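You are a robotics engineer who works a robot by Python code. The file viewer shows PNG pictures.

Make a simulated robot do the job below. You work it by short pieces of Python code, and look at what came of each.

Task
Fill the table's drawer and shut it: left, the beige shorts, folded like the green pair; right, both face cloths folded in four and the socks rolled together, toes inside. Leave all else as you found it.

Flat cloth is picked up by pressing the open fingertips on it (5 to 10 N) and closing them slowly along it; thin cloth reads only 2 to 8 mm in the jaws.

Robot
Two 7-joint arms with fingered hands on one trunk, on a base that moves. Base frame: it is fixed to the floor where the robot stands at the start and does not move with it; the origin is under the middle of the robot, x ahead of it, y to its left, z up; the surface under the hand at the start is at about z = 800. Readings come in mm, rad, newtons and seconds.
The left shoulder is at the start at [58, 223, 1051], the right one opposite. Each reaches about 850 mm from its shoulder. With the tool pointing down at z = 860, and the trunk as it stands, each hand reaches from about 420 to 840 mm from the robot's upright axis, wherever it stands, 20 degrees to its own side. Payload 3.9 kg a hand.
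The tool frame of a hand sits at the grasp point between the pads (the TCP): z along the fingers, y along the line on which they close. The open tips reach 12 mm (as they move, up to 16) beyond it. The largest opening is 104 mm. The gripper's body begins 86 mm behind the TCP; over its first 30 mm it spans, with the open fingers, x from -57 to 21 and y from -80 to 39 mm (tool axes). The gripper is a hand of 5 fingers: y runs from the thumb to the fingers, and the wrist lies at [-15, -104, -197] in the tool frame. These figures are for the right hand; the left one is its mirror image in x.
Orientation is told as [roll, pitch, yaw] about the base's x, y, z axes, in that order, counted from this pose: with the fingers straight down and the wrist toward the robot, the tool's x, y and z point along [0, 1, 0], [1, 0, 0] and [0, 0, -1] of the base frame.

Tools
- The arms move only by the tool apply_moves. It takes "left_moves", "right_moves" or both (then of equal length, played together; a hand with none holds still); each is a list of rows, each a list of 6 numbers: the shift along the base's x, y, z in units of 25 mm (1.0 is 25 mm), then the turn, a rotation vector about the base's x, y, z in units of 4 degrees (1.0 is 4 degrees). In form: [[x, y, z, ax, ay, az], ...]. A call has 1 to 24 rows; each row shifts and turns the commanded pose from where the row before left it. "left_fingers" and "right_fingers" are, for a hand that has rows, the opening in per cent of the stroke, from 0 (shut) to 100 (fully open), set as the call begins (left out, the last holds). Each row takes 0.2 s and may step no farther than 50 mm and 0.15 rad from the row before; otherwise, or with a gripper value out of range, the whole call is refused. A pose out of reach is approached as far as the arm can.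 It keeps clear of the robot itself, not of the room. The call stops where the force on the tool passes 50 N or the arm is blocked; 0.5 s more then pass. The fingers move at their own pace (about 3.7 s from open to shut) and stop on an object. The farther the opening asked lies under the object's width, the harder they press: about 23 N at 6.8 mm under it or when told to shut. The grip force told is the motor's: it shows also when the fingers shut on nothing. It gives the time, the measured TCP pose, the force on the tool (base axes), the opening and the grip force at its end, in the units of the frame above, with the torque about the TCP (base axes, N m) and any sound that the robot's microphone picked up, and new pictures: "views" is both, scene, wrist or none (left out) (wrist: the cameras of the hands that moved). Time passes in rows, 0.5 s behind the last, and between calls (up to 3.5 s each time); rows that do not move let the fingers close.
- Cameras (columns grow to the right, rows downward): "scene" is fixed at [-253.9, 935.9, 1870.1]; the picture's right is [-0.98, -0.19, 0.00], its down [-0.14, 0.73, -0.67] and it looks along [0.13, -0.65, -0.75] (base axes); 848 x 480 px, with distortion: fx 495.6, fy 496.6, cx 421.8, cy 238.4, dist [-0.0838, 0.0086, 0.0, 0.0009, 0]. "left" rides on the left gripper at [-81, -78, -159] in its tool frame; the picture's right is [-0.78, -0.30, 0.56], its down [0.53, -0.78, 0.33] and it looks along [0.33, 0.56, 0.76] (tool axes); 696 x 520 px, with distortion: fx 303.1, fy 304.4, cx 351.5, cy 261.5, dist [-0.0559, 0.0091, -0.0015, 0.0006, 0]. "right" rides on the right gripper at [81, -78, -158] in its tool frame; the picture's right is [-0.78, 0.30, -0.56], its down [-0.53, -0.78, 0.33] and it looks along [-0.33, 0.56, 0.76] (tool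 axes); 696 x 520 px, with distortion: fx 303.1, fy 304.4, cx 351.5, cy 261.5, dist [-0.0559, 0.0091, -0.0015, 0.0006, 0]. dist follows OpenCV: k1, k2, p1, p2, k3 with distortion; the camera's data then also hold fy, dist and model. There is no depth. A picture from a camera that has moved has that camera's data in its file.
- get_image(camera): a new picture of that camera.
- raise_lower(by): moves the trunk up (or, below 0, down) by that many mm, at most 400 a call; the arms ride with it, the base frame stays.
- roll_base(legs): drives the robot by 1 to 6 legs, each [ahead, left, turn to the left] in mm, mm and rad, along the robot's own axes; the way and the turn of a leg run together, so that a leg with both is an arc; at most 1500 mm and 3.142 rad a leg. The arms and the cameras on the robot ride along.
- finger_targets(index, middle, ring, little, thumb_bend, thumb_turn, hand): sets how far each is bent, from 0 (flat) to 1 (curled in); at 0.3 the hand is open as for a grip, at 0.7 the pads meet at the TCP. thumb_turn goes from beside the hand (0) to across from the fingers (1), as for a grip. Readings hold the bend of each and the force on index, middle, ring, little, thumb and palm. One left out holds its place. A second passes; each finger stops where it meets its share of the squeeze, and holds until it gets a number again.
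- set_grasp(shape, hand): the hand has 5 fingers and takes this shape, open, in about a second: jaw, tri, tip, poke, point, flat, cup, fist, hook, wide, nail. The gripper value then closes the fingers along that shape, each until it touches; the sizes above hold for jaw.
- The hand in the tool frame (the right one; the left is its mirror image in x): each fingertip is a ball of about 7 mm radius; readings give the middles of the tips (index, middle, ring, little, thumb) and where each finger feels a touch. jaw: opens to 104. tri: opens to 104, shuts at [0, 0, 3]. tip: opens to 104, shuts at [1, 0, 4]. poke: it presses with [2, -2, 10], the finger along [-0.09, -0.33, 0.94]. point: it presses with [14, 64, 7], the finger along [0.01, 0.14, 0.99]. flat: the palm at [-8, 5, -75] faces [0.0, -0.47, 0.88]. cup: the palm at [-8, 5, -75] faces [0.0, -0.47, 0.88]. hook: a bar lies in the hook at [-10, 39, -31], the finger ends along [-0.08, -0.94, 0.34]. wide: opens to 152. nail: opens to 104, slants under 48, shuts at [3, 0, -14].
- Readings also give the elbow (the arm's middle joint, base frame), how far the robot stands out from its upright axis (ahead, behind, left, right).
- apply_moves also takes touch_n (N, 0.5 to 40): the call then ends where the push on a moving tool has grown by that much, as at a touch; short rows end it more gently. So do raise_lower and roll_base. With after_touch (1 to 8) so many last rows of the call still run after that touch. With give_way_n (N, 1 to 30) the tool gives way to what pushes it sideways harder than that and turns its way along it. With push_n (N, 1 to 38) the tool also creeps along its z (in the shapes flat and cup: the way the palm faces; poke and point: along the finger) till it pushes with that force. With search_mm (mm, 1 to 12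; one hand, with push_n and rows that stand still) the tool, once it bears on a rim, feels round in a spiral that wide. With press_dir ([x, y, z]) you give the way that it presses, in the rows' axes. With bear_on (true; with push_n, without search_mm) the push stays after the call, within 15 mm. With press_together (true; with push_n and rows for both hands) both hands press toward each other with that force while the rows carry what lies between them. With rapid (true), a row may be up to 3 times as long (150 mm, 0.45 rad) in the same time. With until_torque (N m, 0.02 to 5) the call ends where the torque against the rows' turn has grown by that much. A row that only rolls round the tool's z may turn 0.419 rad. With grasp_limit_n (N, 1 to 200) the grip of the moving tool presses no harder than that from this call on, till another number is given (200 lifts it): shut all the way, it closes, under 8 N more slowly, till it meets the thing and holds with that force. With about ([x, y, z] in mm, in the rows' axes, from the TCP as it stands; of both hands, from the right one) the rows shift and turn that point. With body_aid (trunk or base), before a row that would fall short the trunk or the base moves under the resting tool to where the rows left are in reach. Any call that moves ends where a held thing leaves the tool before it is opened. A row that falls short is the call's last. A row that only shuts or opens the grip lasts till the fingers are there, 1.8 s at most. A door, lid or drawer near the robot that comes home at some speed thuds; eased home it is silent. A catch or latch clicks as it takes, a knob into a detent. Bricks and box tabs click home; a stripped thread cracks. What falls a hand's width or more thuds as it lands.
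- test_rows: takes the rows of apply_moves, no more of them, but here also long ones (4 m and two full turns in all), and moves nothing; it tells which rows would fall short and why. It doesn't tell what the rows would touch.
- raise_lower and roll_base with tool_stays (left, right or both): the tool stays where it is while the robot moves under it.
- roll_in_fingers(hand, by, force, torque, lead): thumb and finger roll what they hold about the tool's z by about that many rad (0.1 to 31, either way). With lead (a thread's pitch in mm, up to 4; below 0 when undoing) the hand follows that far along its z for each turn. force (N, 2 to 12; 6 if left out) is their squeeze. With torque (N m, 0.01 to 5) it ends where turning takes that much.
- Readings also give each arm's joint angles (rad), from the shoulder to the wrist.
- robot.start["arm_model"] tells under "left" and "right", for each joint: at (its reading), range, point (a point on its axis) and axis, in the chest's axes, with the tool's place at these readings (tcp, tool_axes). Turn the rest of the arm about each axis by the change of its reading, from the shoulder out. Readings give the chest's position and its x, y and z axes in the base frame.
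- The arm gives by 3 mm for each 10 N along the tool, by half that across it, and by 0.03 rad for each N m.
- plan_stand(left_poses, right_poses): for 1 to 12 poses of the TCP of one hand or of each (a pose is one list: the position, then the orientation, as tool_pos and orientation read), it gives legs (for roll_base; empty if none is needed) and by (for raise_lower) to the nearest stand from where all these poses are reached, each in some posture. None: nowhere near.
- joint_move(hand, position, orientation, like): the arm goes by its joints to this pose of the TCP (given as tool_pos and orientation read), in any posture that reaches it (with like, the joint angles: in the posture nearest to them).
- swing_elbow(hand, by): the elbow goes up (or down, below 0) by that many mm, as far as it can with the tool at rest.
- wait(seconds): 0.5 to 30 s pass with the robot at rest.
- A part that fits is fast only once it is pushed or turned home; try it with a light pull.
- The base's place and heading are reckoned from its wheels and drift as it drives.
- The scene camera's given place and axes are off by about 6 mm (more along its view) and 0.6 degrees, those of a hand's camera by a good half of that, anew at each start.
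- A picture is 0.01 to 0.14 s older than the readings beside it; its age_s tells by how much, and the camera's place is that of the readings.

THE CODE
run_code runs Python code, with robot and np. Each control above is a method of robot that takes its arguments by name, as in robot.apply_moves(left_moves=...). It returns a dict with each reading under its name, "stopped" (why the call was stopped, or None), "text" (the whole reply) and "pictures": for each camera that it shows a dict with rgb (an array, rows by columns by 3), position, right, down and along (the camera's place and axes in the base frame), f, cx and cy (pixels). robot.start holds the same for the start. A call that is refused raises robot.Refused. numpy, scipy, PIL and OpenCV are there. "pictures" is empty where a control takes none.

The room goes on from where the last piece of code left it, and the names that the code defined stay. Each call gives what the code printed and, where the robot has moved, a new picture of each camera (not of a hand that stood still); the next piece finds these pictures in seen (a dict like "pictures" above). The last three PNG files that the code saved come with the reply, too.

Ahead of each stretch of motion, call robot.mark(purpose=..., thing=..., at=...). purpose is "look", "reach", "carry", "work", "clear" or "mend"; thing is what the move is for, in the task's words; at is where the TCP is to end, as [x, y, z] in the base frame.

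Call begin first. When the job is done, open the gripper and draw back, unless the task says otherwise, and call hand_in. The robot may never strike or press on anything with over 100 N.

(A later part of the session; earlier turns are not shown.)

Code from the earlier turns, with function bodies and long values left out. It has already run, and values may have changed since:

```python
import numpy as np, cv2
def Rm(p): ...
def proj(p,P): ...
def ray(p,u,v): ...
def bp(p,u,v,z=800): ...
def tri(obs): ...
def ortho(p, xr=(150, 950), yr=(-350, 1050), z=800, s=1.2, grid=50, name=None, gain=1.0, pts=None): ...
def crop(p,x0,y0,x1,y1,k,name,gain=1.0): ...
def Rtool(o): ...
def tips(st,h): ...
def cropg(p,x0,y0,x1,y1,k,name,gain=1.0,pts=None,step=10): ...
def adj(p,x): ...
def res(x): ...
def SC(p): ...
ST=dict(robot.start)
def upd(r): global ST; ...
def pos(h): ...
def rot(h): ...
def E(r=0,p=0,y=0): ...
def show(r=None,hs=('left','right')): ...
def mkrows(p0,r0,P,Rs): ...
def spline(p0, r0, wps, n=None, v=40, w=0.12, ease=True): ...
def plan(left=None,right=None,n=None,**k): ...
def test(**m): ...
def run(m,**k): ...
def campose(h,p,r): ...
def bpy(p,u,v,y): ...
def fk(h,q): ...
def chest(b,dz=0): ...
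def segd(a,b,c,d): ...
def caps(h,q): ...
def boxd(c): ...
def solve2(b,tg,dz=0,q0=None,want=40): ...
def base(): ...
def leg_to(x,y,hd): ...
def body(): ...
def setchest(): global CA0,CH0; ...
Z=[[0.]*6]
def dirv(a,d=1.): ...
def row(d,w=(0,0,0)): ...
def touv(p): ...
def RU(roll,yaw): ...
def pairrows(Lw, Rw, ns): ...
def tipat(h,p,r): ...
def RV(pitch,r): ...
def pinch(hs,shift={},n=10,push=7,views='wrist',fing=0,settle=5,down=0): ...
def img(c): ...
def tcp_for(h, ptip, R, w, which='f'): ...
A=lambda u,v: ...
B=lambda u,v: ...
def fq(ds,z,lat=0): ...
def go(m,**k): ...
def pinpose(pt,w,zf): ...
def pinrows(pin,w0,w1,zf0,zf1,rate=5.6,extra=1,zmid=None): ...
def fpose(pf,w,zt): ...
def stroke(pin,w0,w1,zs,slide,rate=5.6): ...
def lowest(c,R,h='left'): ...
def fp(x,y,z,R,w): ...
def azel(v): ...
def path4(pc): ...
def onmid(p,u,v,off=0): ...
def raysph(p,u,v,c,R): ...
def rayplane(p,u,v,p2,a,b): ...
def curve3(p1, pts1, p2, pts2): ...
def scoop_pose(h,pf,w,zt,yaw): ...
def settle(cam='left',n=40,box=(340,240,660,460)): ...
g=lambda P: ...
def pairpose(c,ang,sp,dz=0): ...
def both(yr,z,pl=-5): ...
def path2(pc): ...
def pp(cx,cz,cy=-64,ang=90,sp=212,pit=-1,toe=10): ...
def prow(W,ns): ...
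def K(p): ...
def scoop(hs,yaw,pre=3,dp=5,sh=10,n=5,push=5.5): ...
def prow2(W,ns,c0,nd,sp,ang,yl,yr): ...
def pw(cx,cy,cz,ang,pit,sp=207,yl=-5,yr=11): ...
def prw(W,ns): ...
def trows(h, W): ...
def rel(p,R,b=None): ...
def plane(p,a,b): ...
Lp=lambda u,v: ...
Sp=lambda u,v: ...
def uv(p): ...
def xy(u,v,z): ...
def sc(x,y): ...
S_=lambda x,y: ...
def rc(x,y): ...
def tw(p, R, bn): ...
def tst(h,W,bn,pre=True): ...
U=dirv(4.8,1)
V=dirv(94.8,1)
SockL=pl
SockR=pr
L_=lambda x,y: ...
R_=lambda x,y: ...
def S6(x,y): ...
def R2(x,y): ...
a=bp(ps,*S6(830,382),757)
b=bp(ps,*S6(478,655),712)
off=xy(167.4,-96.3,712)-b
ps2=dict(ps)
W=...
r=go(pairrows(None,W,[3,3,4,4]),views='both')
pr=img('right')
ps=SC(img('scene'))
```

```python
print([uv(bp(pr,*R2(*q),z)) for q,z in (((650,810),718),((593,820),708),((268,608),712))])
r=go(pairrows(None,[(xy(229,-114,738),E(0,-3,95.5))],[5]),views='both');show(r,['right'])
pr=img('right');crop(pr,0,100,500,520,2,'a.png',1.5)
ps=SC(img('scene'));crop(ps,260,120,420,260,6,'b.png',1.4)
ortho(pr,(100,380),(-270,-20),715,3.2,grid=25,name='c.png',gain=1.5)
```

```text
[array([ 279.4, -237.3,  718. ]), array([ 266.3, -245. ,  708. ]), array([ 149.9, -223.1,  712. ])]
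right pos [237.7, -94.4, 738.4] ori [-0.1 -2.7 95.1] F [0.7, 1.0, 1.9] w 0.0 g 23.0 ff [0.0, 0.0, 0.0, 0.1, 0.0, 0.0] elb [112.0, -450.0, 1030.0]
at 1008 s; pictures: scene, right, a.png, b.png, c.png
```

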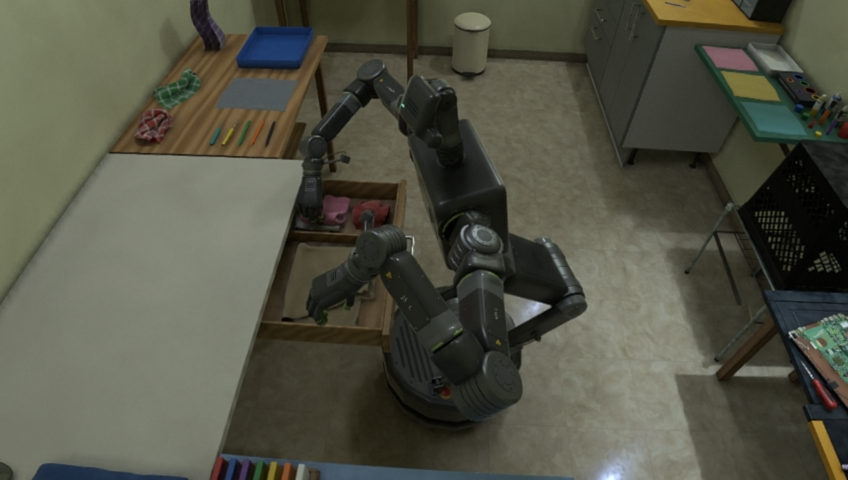

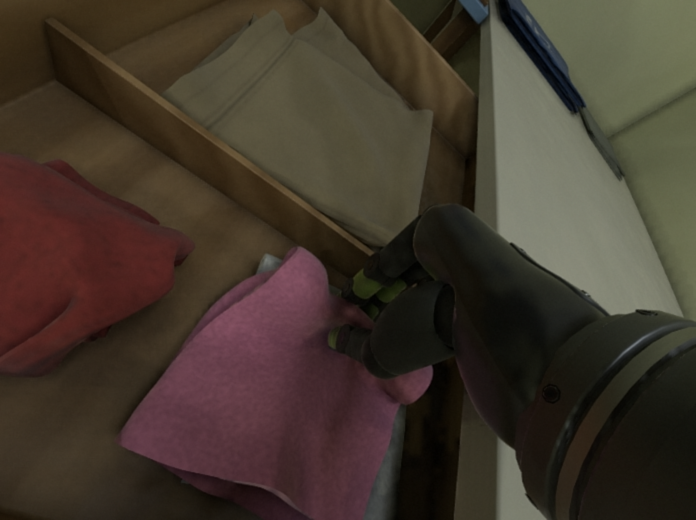

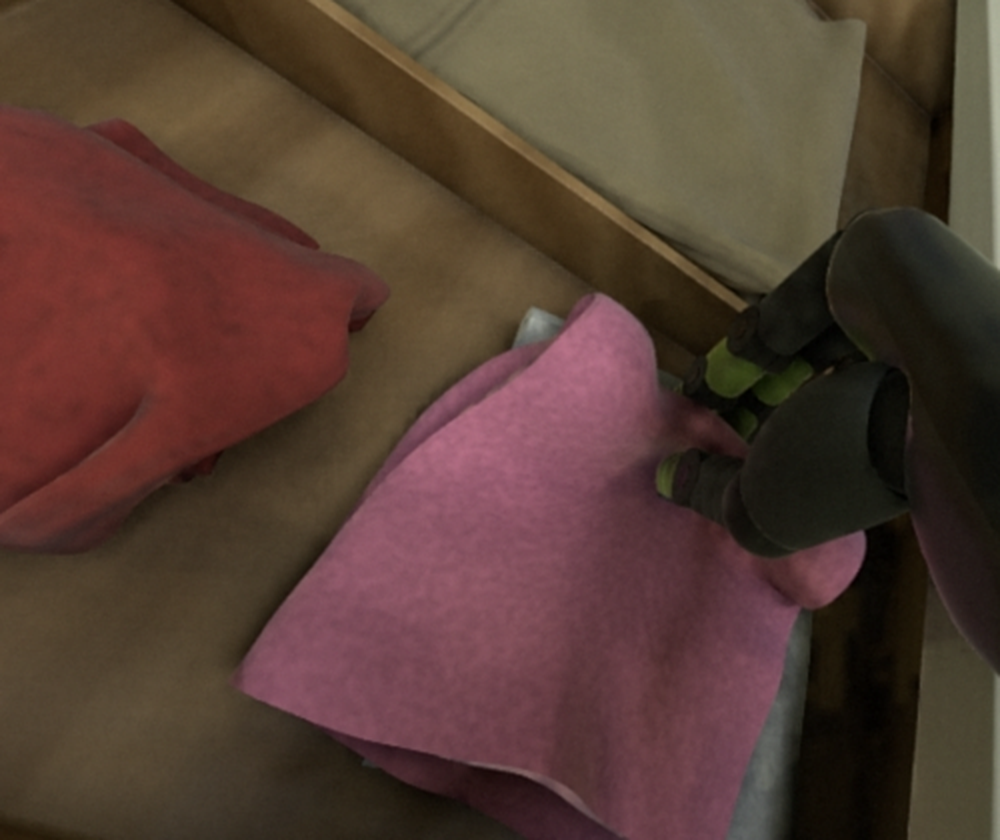

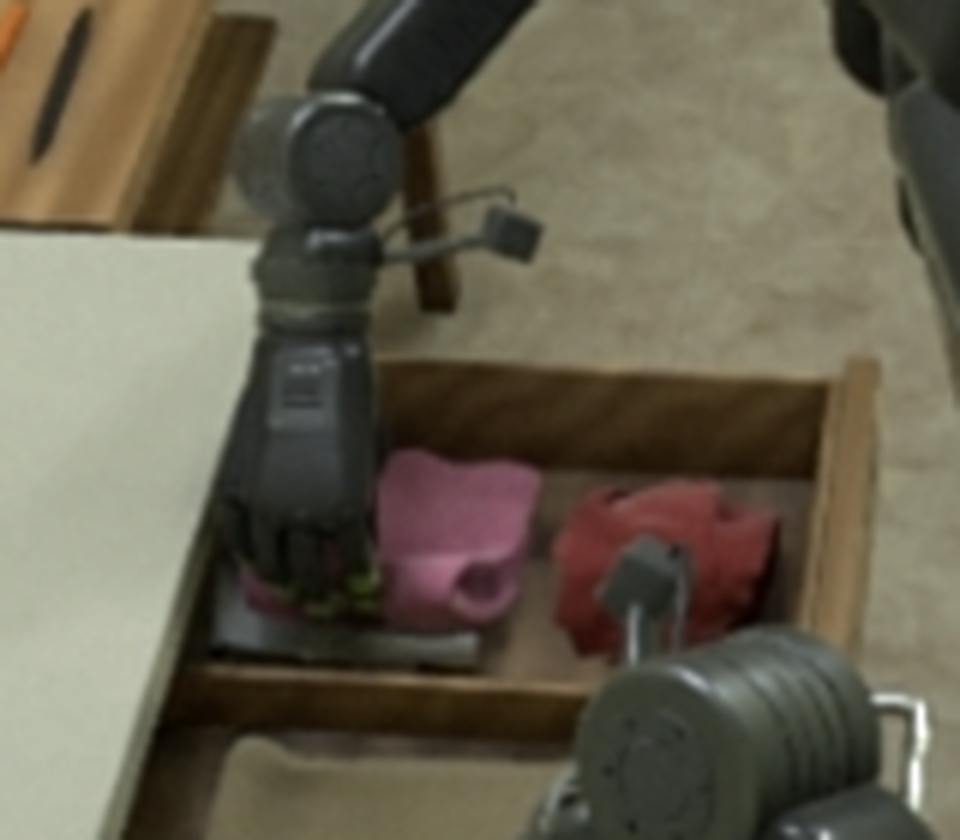

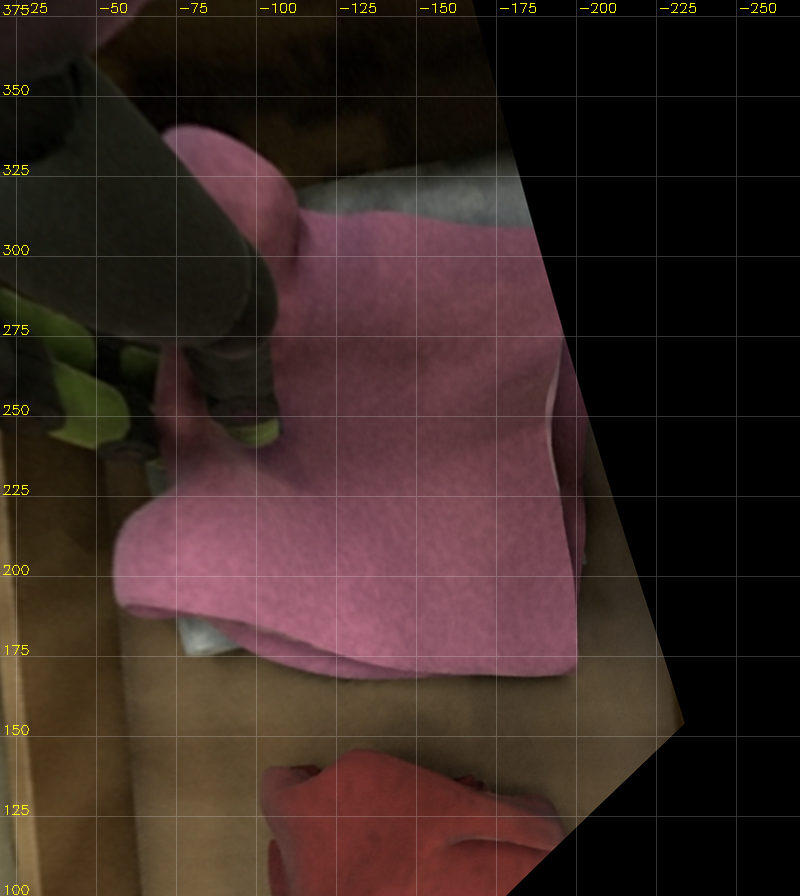

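```python
robot.mark(purpose='clear',thing='pink face cloth',at=[float(x) for x in xy(205,-130,860)])
rows=[row(V*2+[0,0,0.8])]*6+Z
r=upd(robot.apply_moves(right_moves=rows,right_fingers=36,views='wrist'));show(r,['right'])
pr=img('right');crop(pr,0,100,500,520,2,'a.png',1.5)
ps=SC(img('scene'));crop(ps,260,120,420,260,6,'b.png',1.4)
```

```text
right pos [236.3, -82.5, 742.6] ori [-0.1 -2.8 95.1] F [0.0, 0.9, -0.2] w 38.5 g 0.1 ff [0.1, 0.0, 0.0, 0.0, 0.1, 0.1] elb [119.0, -445.0, 1031.0]
at 1010 s; pictures: scene, right, a.png, b.png
```

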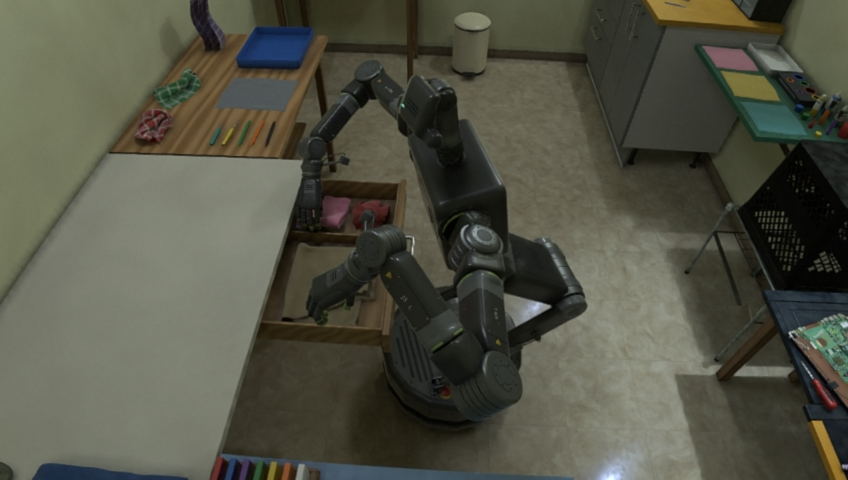

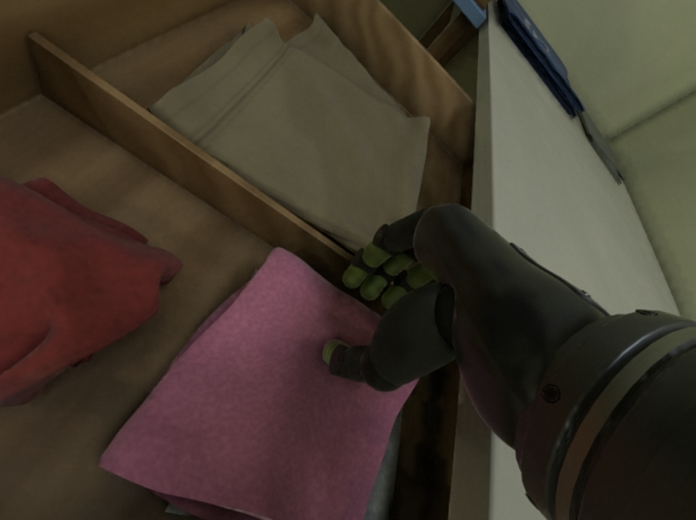

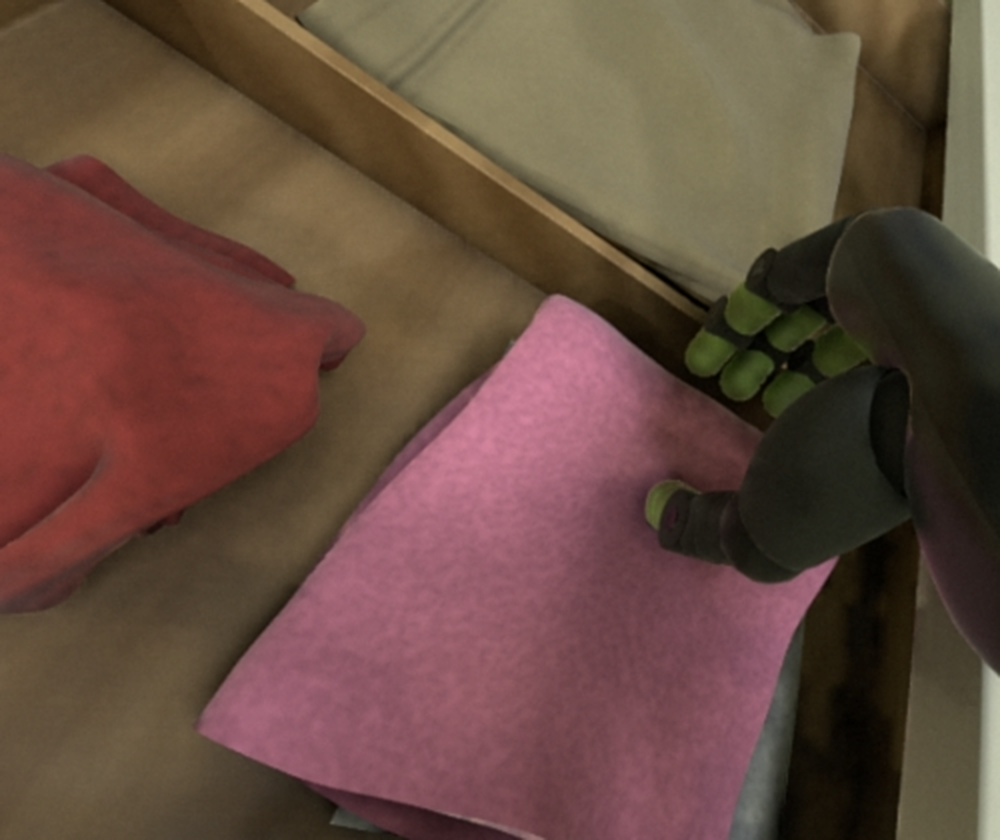

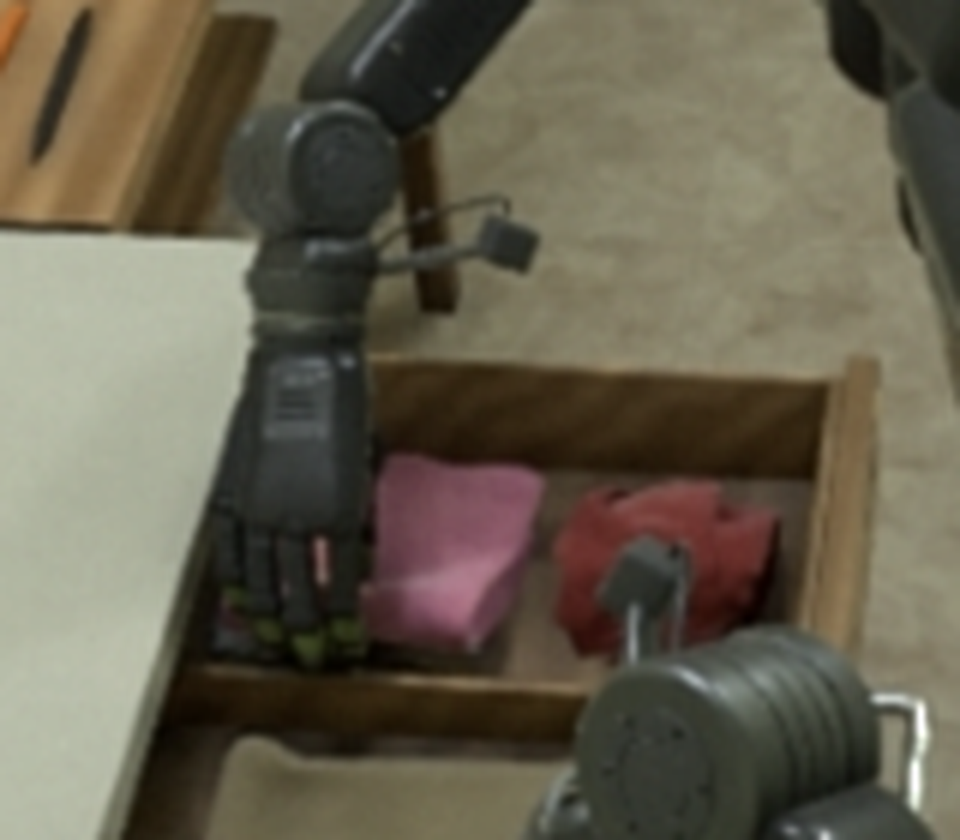

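```python
p=pos('right')
W=[(p+[-2,0,30],E(0,-3,95)),(xy(200,-135,860),E(0,-4,75)),([205,-285,915],E(0,-8,22))]
r=go(pairrows(None,W,[3,5,9]),right_fingers=30,views='both');show(r,['right'])
pr=img('right');crop(pr,0,0,420,520,2,'a.png',1.5)
ps=SC(img('scene'));crop(ps,270,160,420,260,6.5,'b.png',1.5)
ortho(pr,(0,380),(-290,0),722,2.6,grid=25,name='c.png',gain=1.5)
```

```text
right pos [205.7, -285.0, 914.7] ori [ 0.1 -8.3 22.2] F [0.4, 0.8, 1.1] w 30.0 g 0.1 ff [0.1, 0.0, 0.0, 0.1, 0.0, 0.1] elb [-143.0, -504.0, 979.0]
at 1014 s; pictures: scene, right, a.png, b.png, c.png
```

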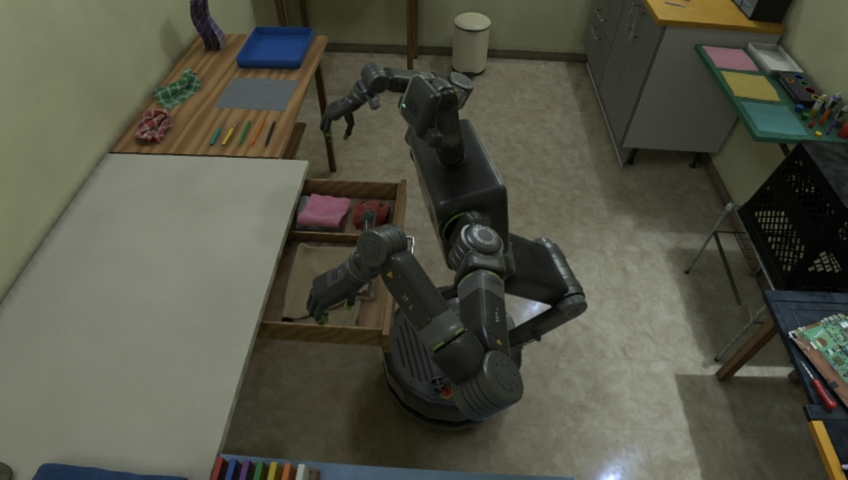

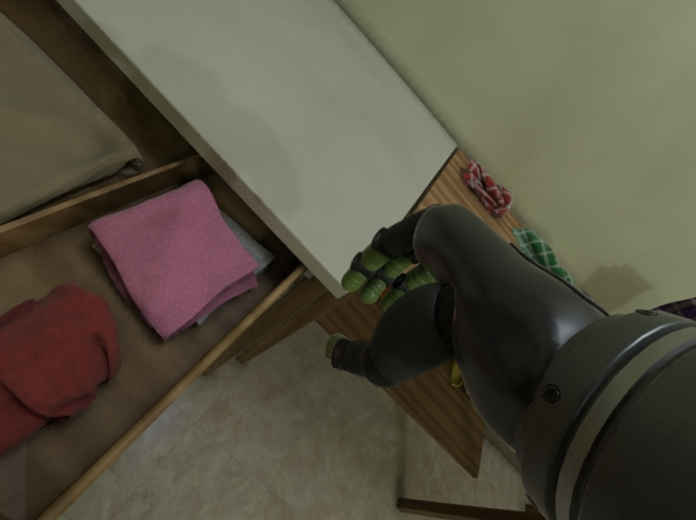

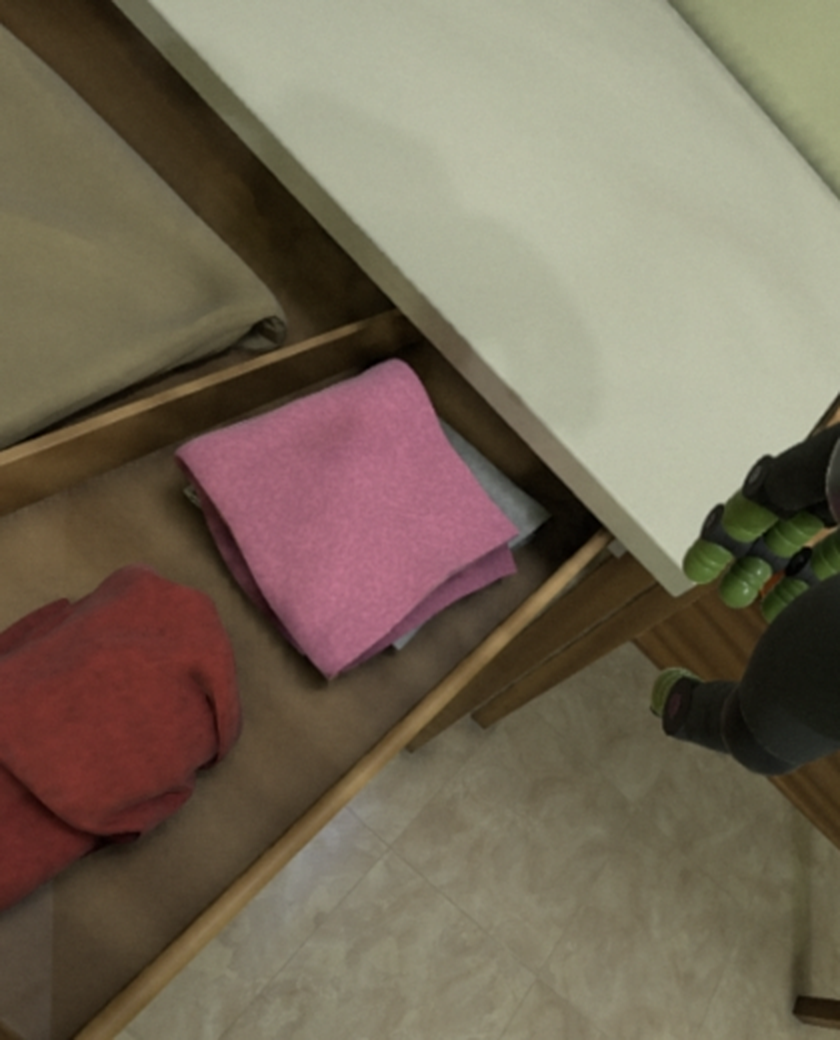

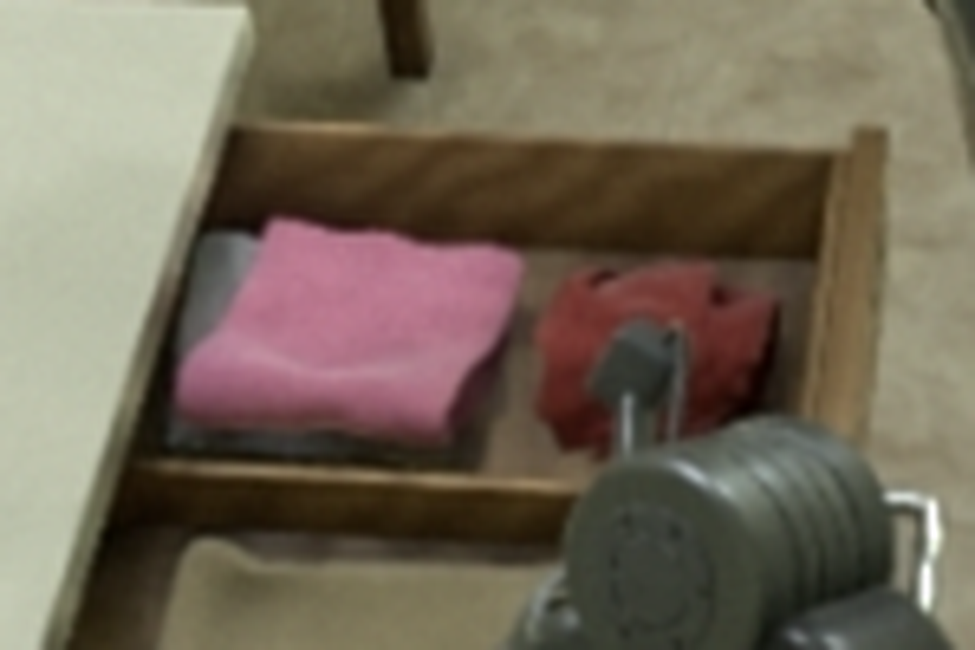

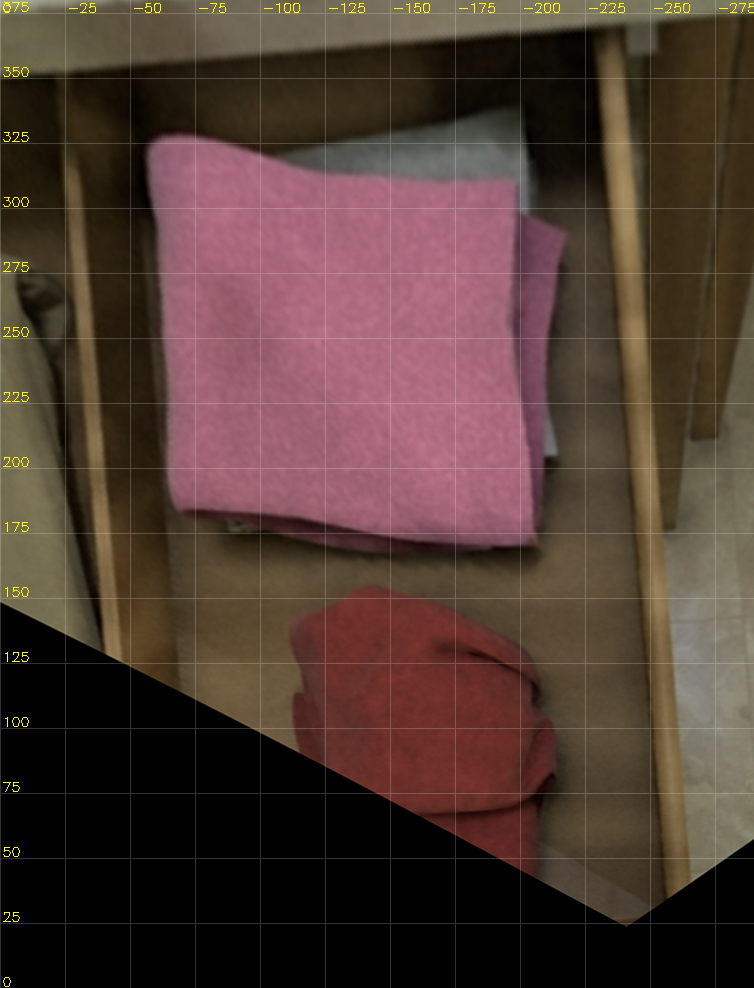

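```python
ps2=dict(ps);ps2['position']=np.array(ps['position'])+off
S65=lambda x,y:(ps2,270+x/6.5,160+y/6.5)
Rr2=lambda x,y:(pr,x/2,y/2)
for nm,o in {'pink far-left':[S65(185,372),Rr2(405,365)],'pink near-left':[S65(452,415),Rr2(178,453)],'pink near-right':[S65(522,258),Rr2(332,678)],'pink far-right':[S65(272,220),Rr2(518,533)],'white far-right':[S65(205,235),Rr2(550,516)]}.items():
    X,e=tri(o);print(nm,uv(X),np.round(e,1))
for nm,o in {'sock crease':[(SockL,250+505/2.6,150+345/2.6),(SockR,345/4,200+300/4)],'sock edge':[(SockL,250+668/2.6,150+330/2.6),(SockR,130/4,200+465/4)]}.items():
    X,e=tri(o);print(nm,uv(X),np.round(e,1))
bn=(-505,150,4.8)
Rh=E(0,-70,4.8)
print(tst('right',[(xy(-125,-130,800),E(0,-42,4.8)),(xy(-100,-10,738),E(0,-68,4.8)),(xy(-92,15,735),Rh),(xy(-50,15,722),Rh),(xy(120,15,722),Rh),(xy(295,15,722),Rh),(xy(235,15,735),Rh),(xy(150,-20,900),E(0,-20,4.8))],bn,pre=False))
```

```text
pink far-left [ 299.2 -102.9  745.7] [1.7 1.7]
pink near-left [167.9 -94.5 740.1] [3.7 3.7]
pink near-right [ 155.4 -220.5  722.9] [1.5 1.5]
pink far-right [ 286.9 -225.2  730.9] [1. 1.]
white far-right [ 326.9 -228.6  713.5] [0.3 0.3]
sock crease [ 110.6 -182.1  732. ] [4.5 4.5]
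sock edge [  51.1 -176.5  711.6] [3.9 3.9]
right hand would fall short: row 1, 2, 3, 4, 5, 6 (row 1: joint 4 at its end (1 is at the shoulder); short by 157.0 mm and 0.541 rad; another posture of the arm reaches the last pose; with body_aid the robot looks for a place from which the rows are in reach)
right fingertips at the last pose, as now bent (base frame): [[469.0, 52.0, 904.0], [475.0, 36.0, 904.0], [480.0, 21.0, 908.0], [483.0, 6.0, 920.0], [430.0, 31.
at 1014 s; pictures: scene
```

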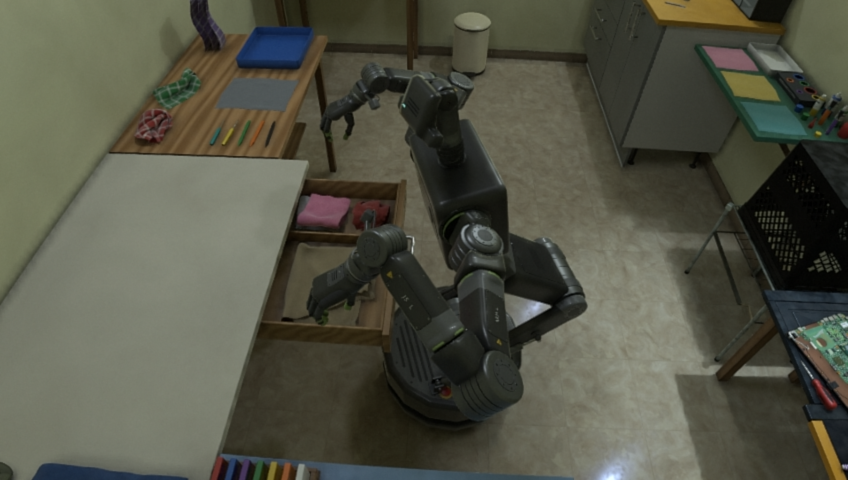

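```python
def tst2(h,W,bn):
    t=robot.test_rows(**trows(h,[tw(p,R,bn) for p,R in W]))['text'];return t.split('\n')[0][:260]
print(ST['right_joint angles'], ST['right_elbow'])
for ub in (-490,-530):
  for vb in (190,120):
    b=xy(ub,vb,0);bn=(b[0],b[1],4.8)
    for nm,W in {'A':[(xy(-110,-260,800),E(0,-20,4.8)),(xy(-100,-200,735),E(0,-50,4.8)),(xy(-95,-80,730),Rh),(xy(-92,15,730),Rh),(xy(-50,15,722),Rh),(xy(120,15,722),Rh),(xy(295,15,722),Rh)],
                 'B':[(xy(-100,-230,800),E(0,-10,4.8)),(xy(-95,-100,735),E(0,-25,4.8)),(xy(-92,15,730),E(0,-45,4.8)),(xy(-50,15,722),E(0,-45,4.8)),(xy(120,15,722),E(0,-55,4.8)),(xy(295,15,722),Rh)]}.items():
        print(ub,vb,nm,tst2('right',W,bn))
```

```text
[2.101, 2.22, -1.491, 2.48, 1.527, -1.192, 0.269] [-143.0, -504.0, 979.0]
-490 190 A every row is in reach
-490 190 B every row is in reach
-490 120 A right hand would fall short: row 1 (row 1: joint 4 at its end (1 is at the shoulder); short by 100.0 mm and 0.14 rad; another posture of the arm reaches the last pose; with body_aid the robot looks for a place from which the rows are in reach)
-490 120 B right hand would fall short: row 1, 2, 3, 4, 5 (row 1: joint 4 at its end (1 is at the shoulder); short by 114.0 mm and 0.035 rad; another posture of the arm reaches the last pose; with body_aid the robot looks for a place from which the rows are in reach)
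-530 190 A right hand would fall short: row 7 (row 7: the arm is stretched; short by 15.0 mm and 0.0 rad; the last pose is in reach with the trunk moved by -100.0 mm; with body_aid the robot looks for a place from which the rows are in reach)
-530 190 B right hand would fall short: row 6 (row 6: the arm is stretched; short by 12.0 mm and 0.017 rad; the last pose is in reach with the trunk moved by -100.0 mm; with body_aid the robot looks for a place from which the rows are in reach)
-530 120 A right hand would fall short: row 7 (row 7: the arm is stretched; short by 24.0 mm and 0.0 rad; the last pose is in reach with the trunk moved by -100.0 mm; with body_aid the robot looks for a place from which the rows are in reach)
-530 120 B right hand would fall short: row 6 (row 6: the arm is stretched; short by 19.0 mm and 0.035 rad; the last pose is in reach with the trunk moved by -100.0 mm; with body_aid the robot looks for a place from which the rows are in reach)
at 1014 s; pictures: scene
```

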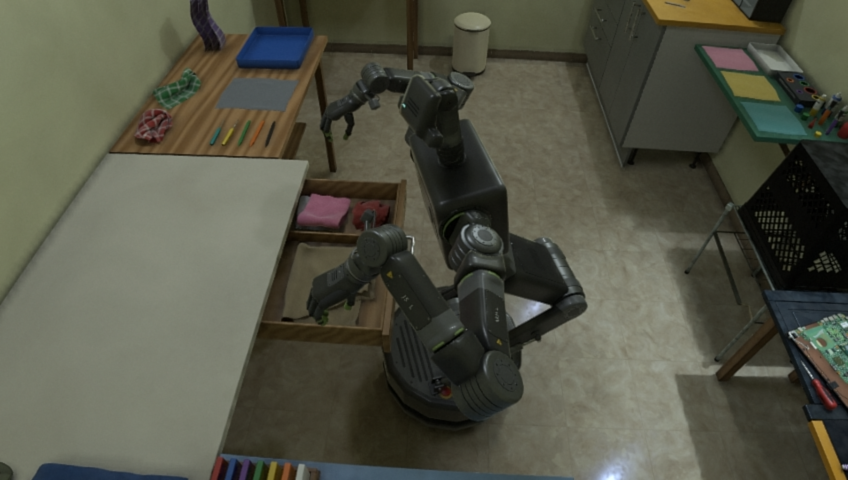

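```python
b=xy(-490,192,0)
robot.mark(purpose='reach',thing="drawer's handle",at=[float(x) for x in xy(-50,15,724)])
lg=leg_to(b[0],b[1],4.8);print(lg)
r=upd(robot.roll_base(legs=[lg]));show(r);print(base(),np.degrees(base()[2]))
pl=img('left');pr=img('right');ps=SC(img('scene'))
ortho(pr,(-150,350),(-300,320),729,1.6,name='a.png',gain=1.5)
ortho(pl,(-150,350),(-300,320),729,1.6,name='b.png',gain=1.5)
```

```text
[-239.1951860242235, 213.00881233611162, -0.2952241959042722]
left pos [-152.7, 455.1, 1001.9] ori [ 0.2 -0.2 -0.3] F [0.1, 0.9, 0.4] w 30.9 g 0.1 ff [0.0, 0.0, 0.0, 0.0, 0.1, 0.1] elb [-405.9, 701.0, 1073.0]
right pos [-174.9, -241.2, 915.2] ori [ 0.1 -8.3  5.6] F [0.4, 0.4, 0.6] w 30.0 g 0.0 ff [0.0, 0.1, 0.0, 0.1, 0.1, 0.1] elb [-571.0, -351.0, 979.0]
[-5.040e+02  1.502e+02  8.700e-02] 4.984732817638162
at 1017 s; pictures: scene, right, left, a.png, b.png
```

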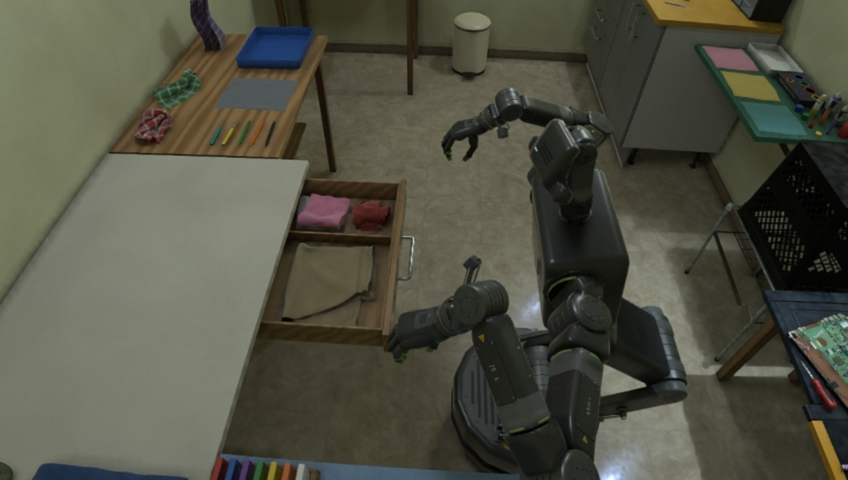

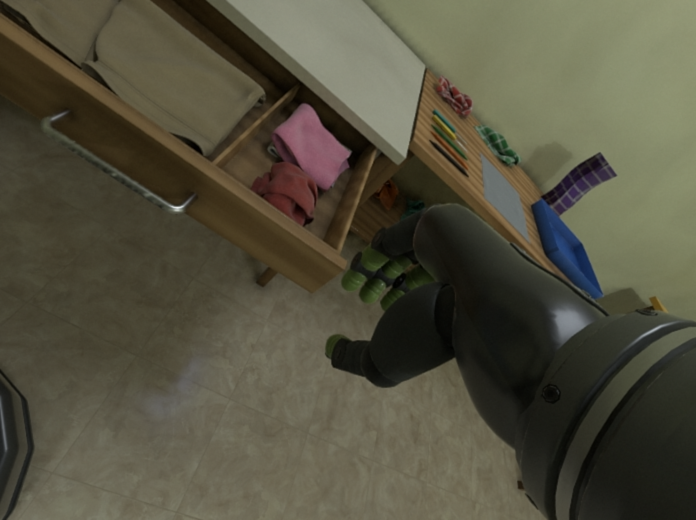

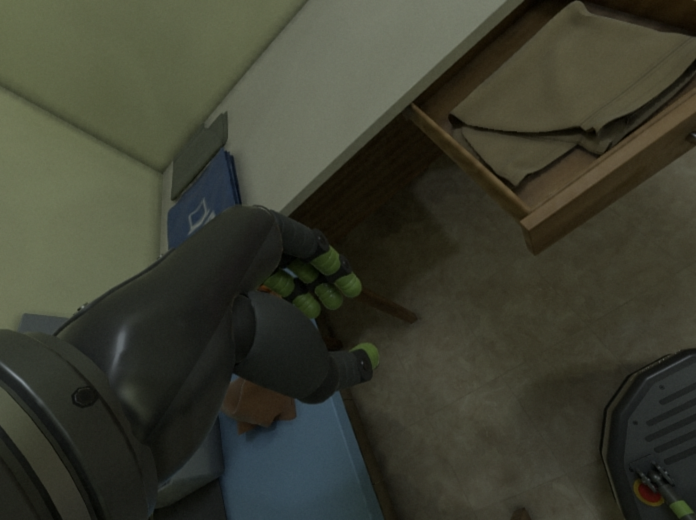

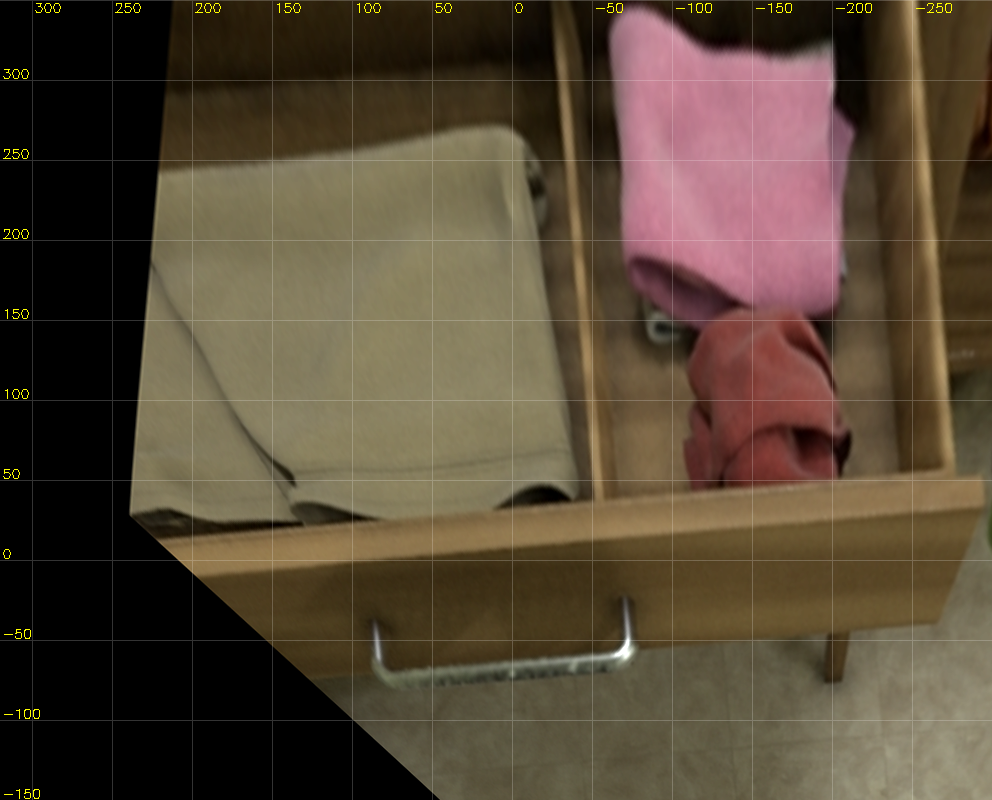

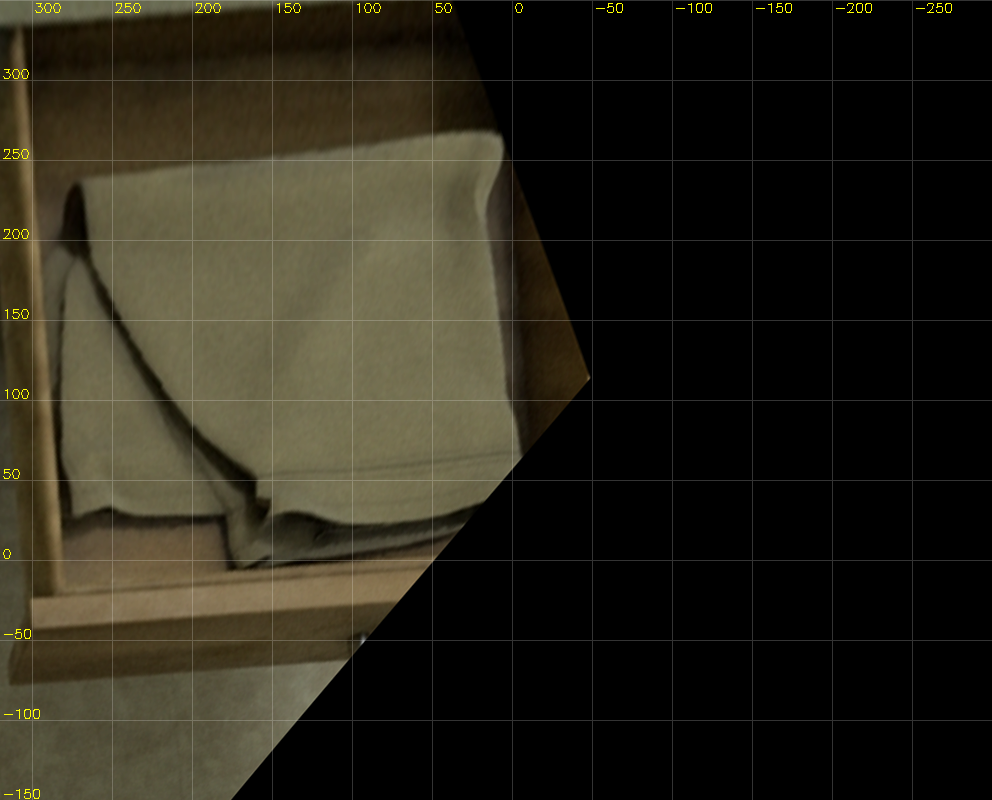

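```python
crop(pl,150,100,260,220,7,'b.png',2.0)
W=[(xy(-130,-245,810),E(0,-20,4.8)),(xy(-108,-190,742),E(0,-48,4.8)),(xy(-103,-80,737),Rh),(xy(-98,20,736.5),Rh)]
r=go(pairrows(None,W,[5,5,5,5]),right_fingers=36,views='both');show(r,['right'])
pr2=img('right');crop(pr2,0,0,696,520,1.4,'a.png',1.5)
q=proj(pr2,[xy(-67.4,v,729) for v in (-50,0,20,60)]);print(q)
```

```text
right pos [-99.0, 11.0, 736.0] ori [  0.1 -69.8   4.6] F [0.0, 0.4, 0.2] w 35.7 g 0.1 ff [0.0, 0.1, 0.0, 0.0, 0.0, 0.0] elb [-388.0, -298.0, 812.0]
[[396.9147767  361.59724175]
 [347.88755427 333.22689118]
 [326.05719094 320.49002404]
 [278.18961187 292.33420565]]
at 1024 s; pictures: scene, right, b.png, a.png
```

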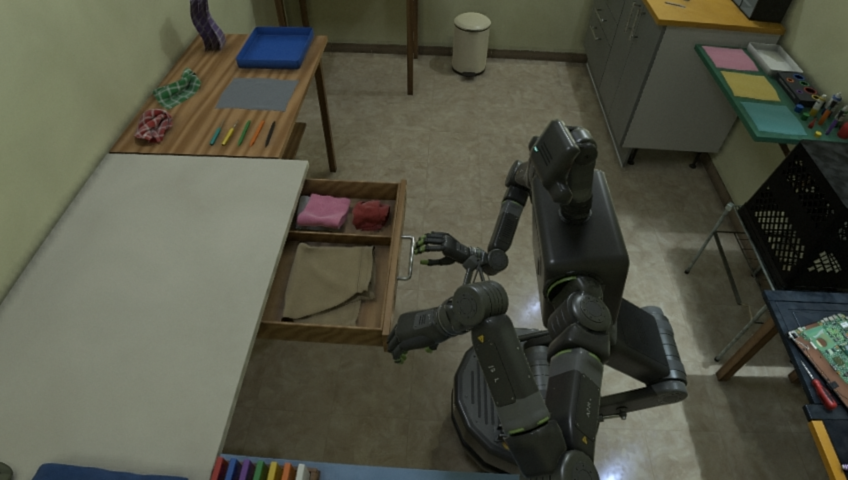

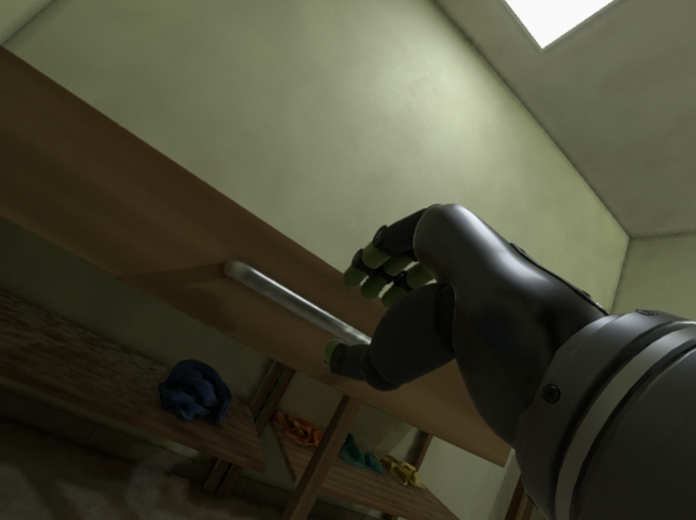

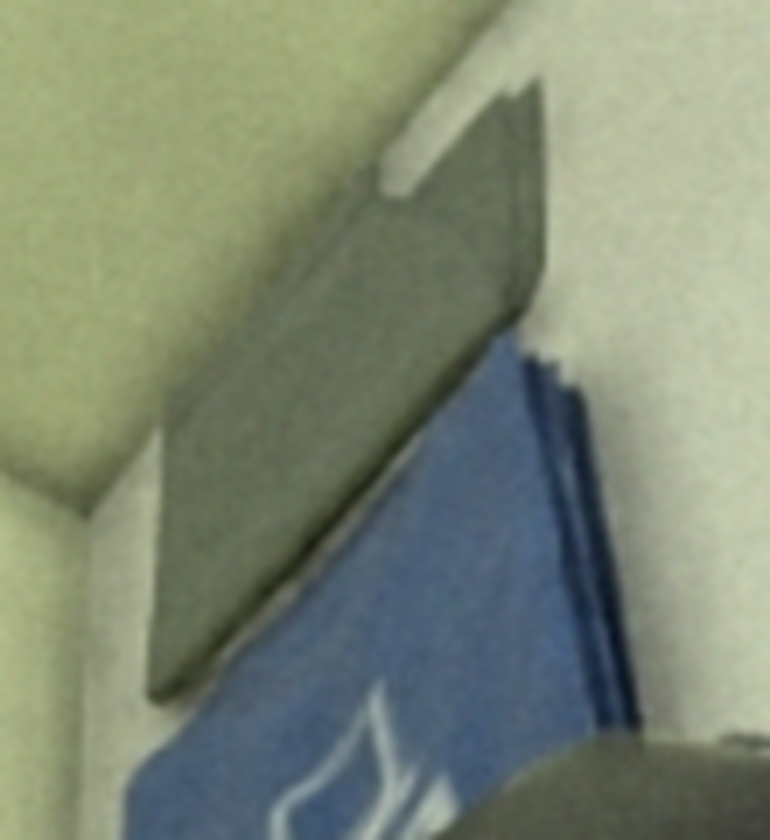

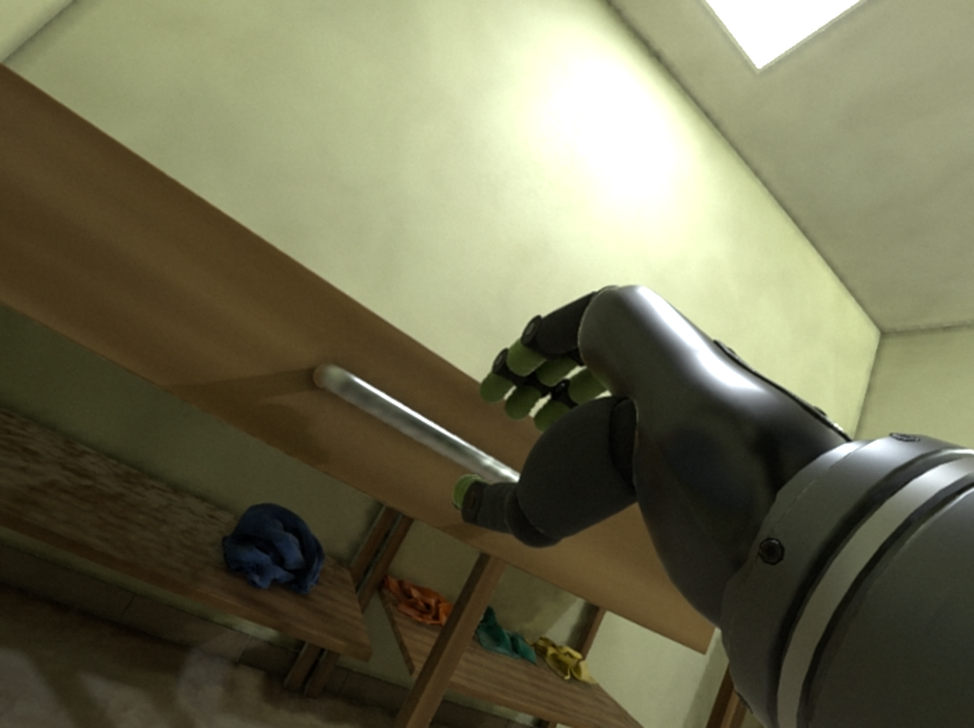

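```python
r=go(pairrows(None,[(xy(-53.5,20,720.5),Rh)],[5]),touch_n=8);show(r,['right'])
r=upd(robot.apply_moves(right_moves=Z*7,right_fingers=0,grasp_limit_n=15));show(r,['right']);print(uv(pos('right')),ST['right_fingertips'])
robot.mark(purpose='work',thing="drawer",at=[float(x) for x in xy(287,20,720.5)])
st=[3,7,12,17,20,22,22,22,22,22,22,22,22,20,17,13,9,6];print(sum(st))
r=upd(robot.apply_moves(right_moves=[row(U*d) for d in st],give_way_n=6,views='both'));show(r,['right']);print(uv(pos('right')));print(r['text'][:400])
ps=SC(img('scene'));crop(ps,230,150,420,370,4.5,'a.png',1.4)
```

```text
right pos [-56.2, 15.8, 720.7] ori [  0.1 -69.9   4.7] F [-2.6, -0.7, 0.9] w 35.8 g 0.0 ff [2.5, 0.0, 0.1, 0.1, 0.1, 0.0] elb [-367.0, -284.0, 803.0]
right pos [-53.6, 15.9, 719.9] ori [ -0.3 -69.9   5.2] F [2.0, 0.4, 0.3] w 0.0 g 14.7 ff [2.5, 0.1, 0.0, 2.3, 3.1, 0.0] elb [-366.0, -284.0, 803.0]
[-52.1  20.3 719.9] [[7.0, 3.5, 4.9], [-11.0, 1.6, 2.2], [-28.3, -0.1, 1.1], [-42.4, 8.8, -12.4], [-0.3, -5.0, 1.8]]
300
right pos [244.3, 40.7, 719.2] ori [  0.  -70.2   4.9] F [-2.9, -1.2, -0.2] w 0.0 g 14.8 ff [0.0, 0.1, 0.0, 0.0, 4.8, 0.0] elb [-209.0, -148.0, 805.0]
[246.8  20.1 719.2]
time: 1033.2
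left_tool_pos: [-150.4, 456.0, 1000.6]
left_orientation: [0.002, 0.0, -0.005]
left_wrist_force: [0.2, 1.0, 0.3]
left_torque: [-0.13, 0.07, -0.06]
left_width: 30.9
left_grasp_force: 0.0
left_shape: jaw
left_bend: [0.58, 0.58, 0.58, 0.58, 0.58, 1.0]
left_finger forces: [0.1, 0.0, 0.0, 0.1, 0.0, 0.0]
left_fingertips: [[-5.5, 23.5, 4.6], [10.8, 23.9, 3.8], [27.0, 23.2, -0.3], [43.0, 26.0,
at 1033 s; pictures: scene, right, a.png
```

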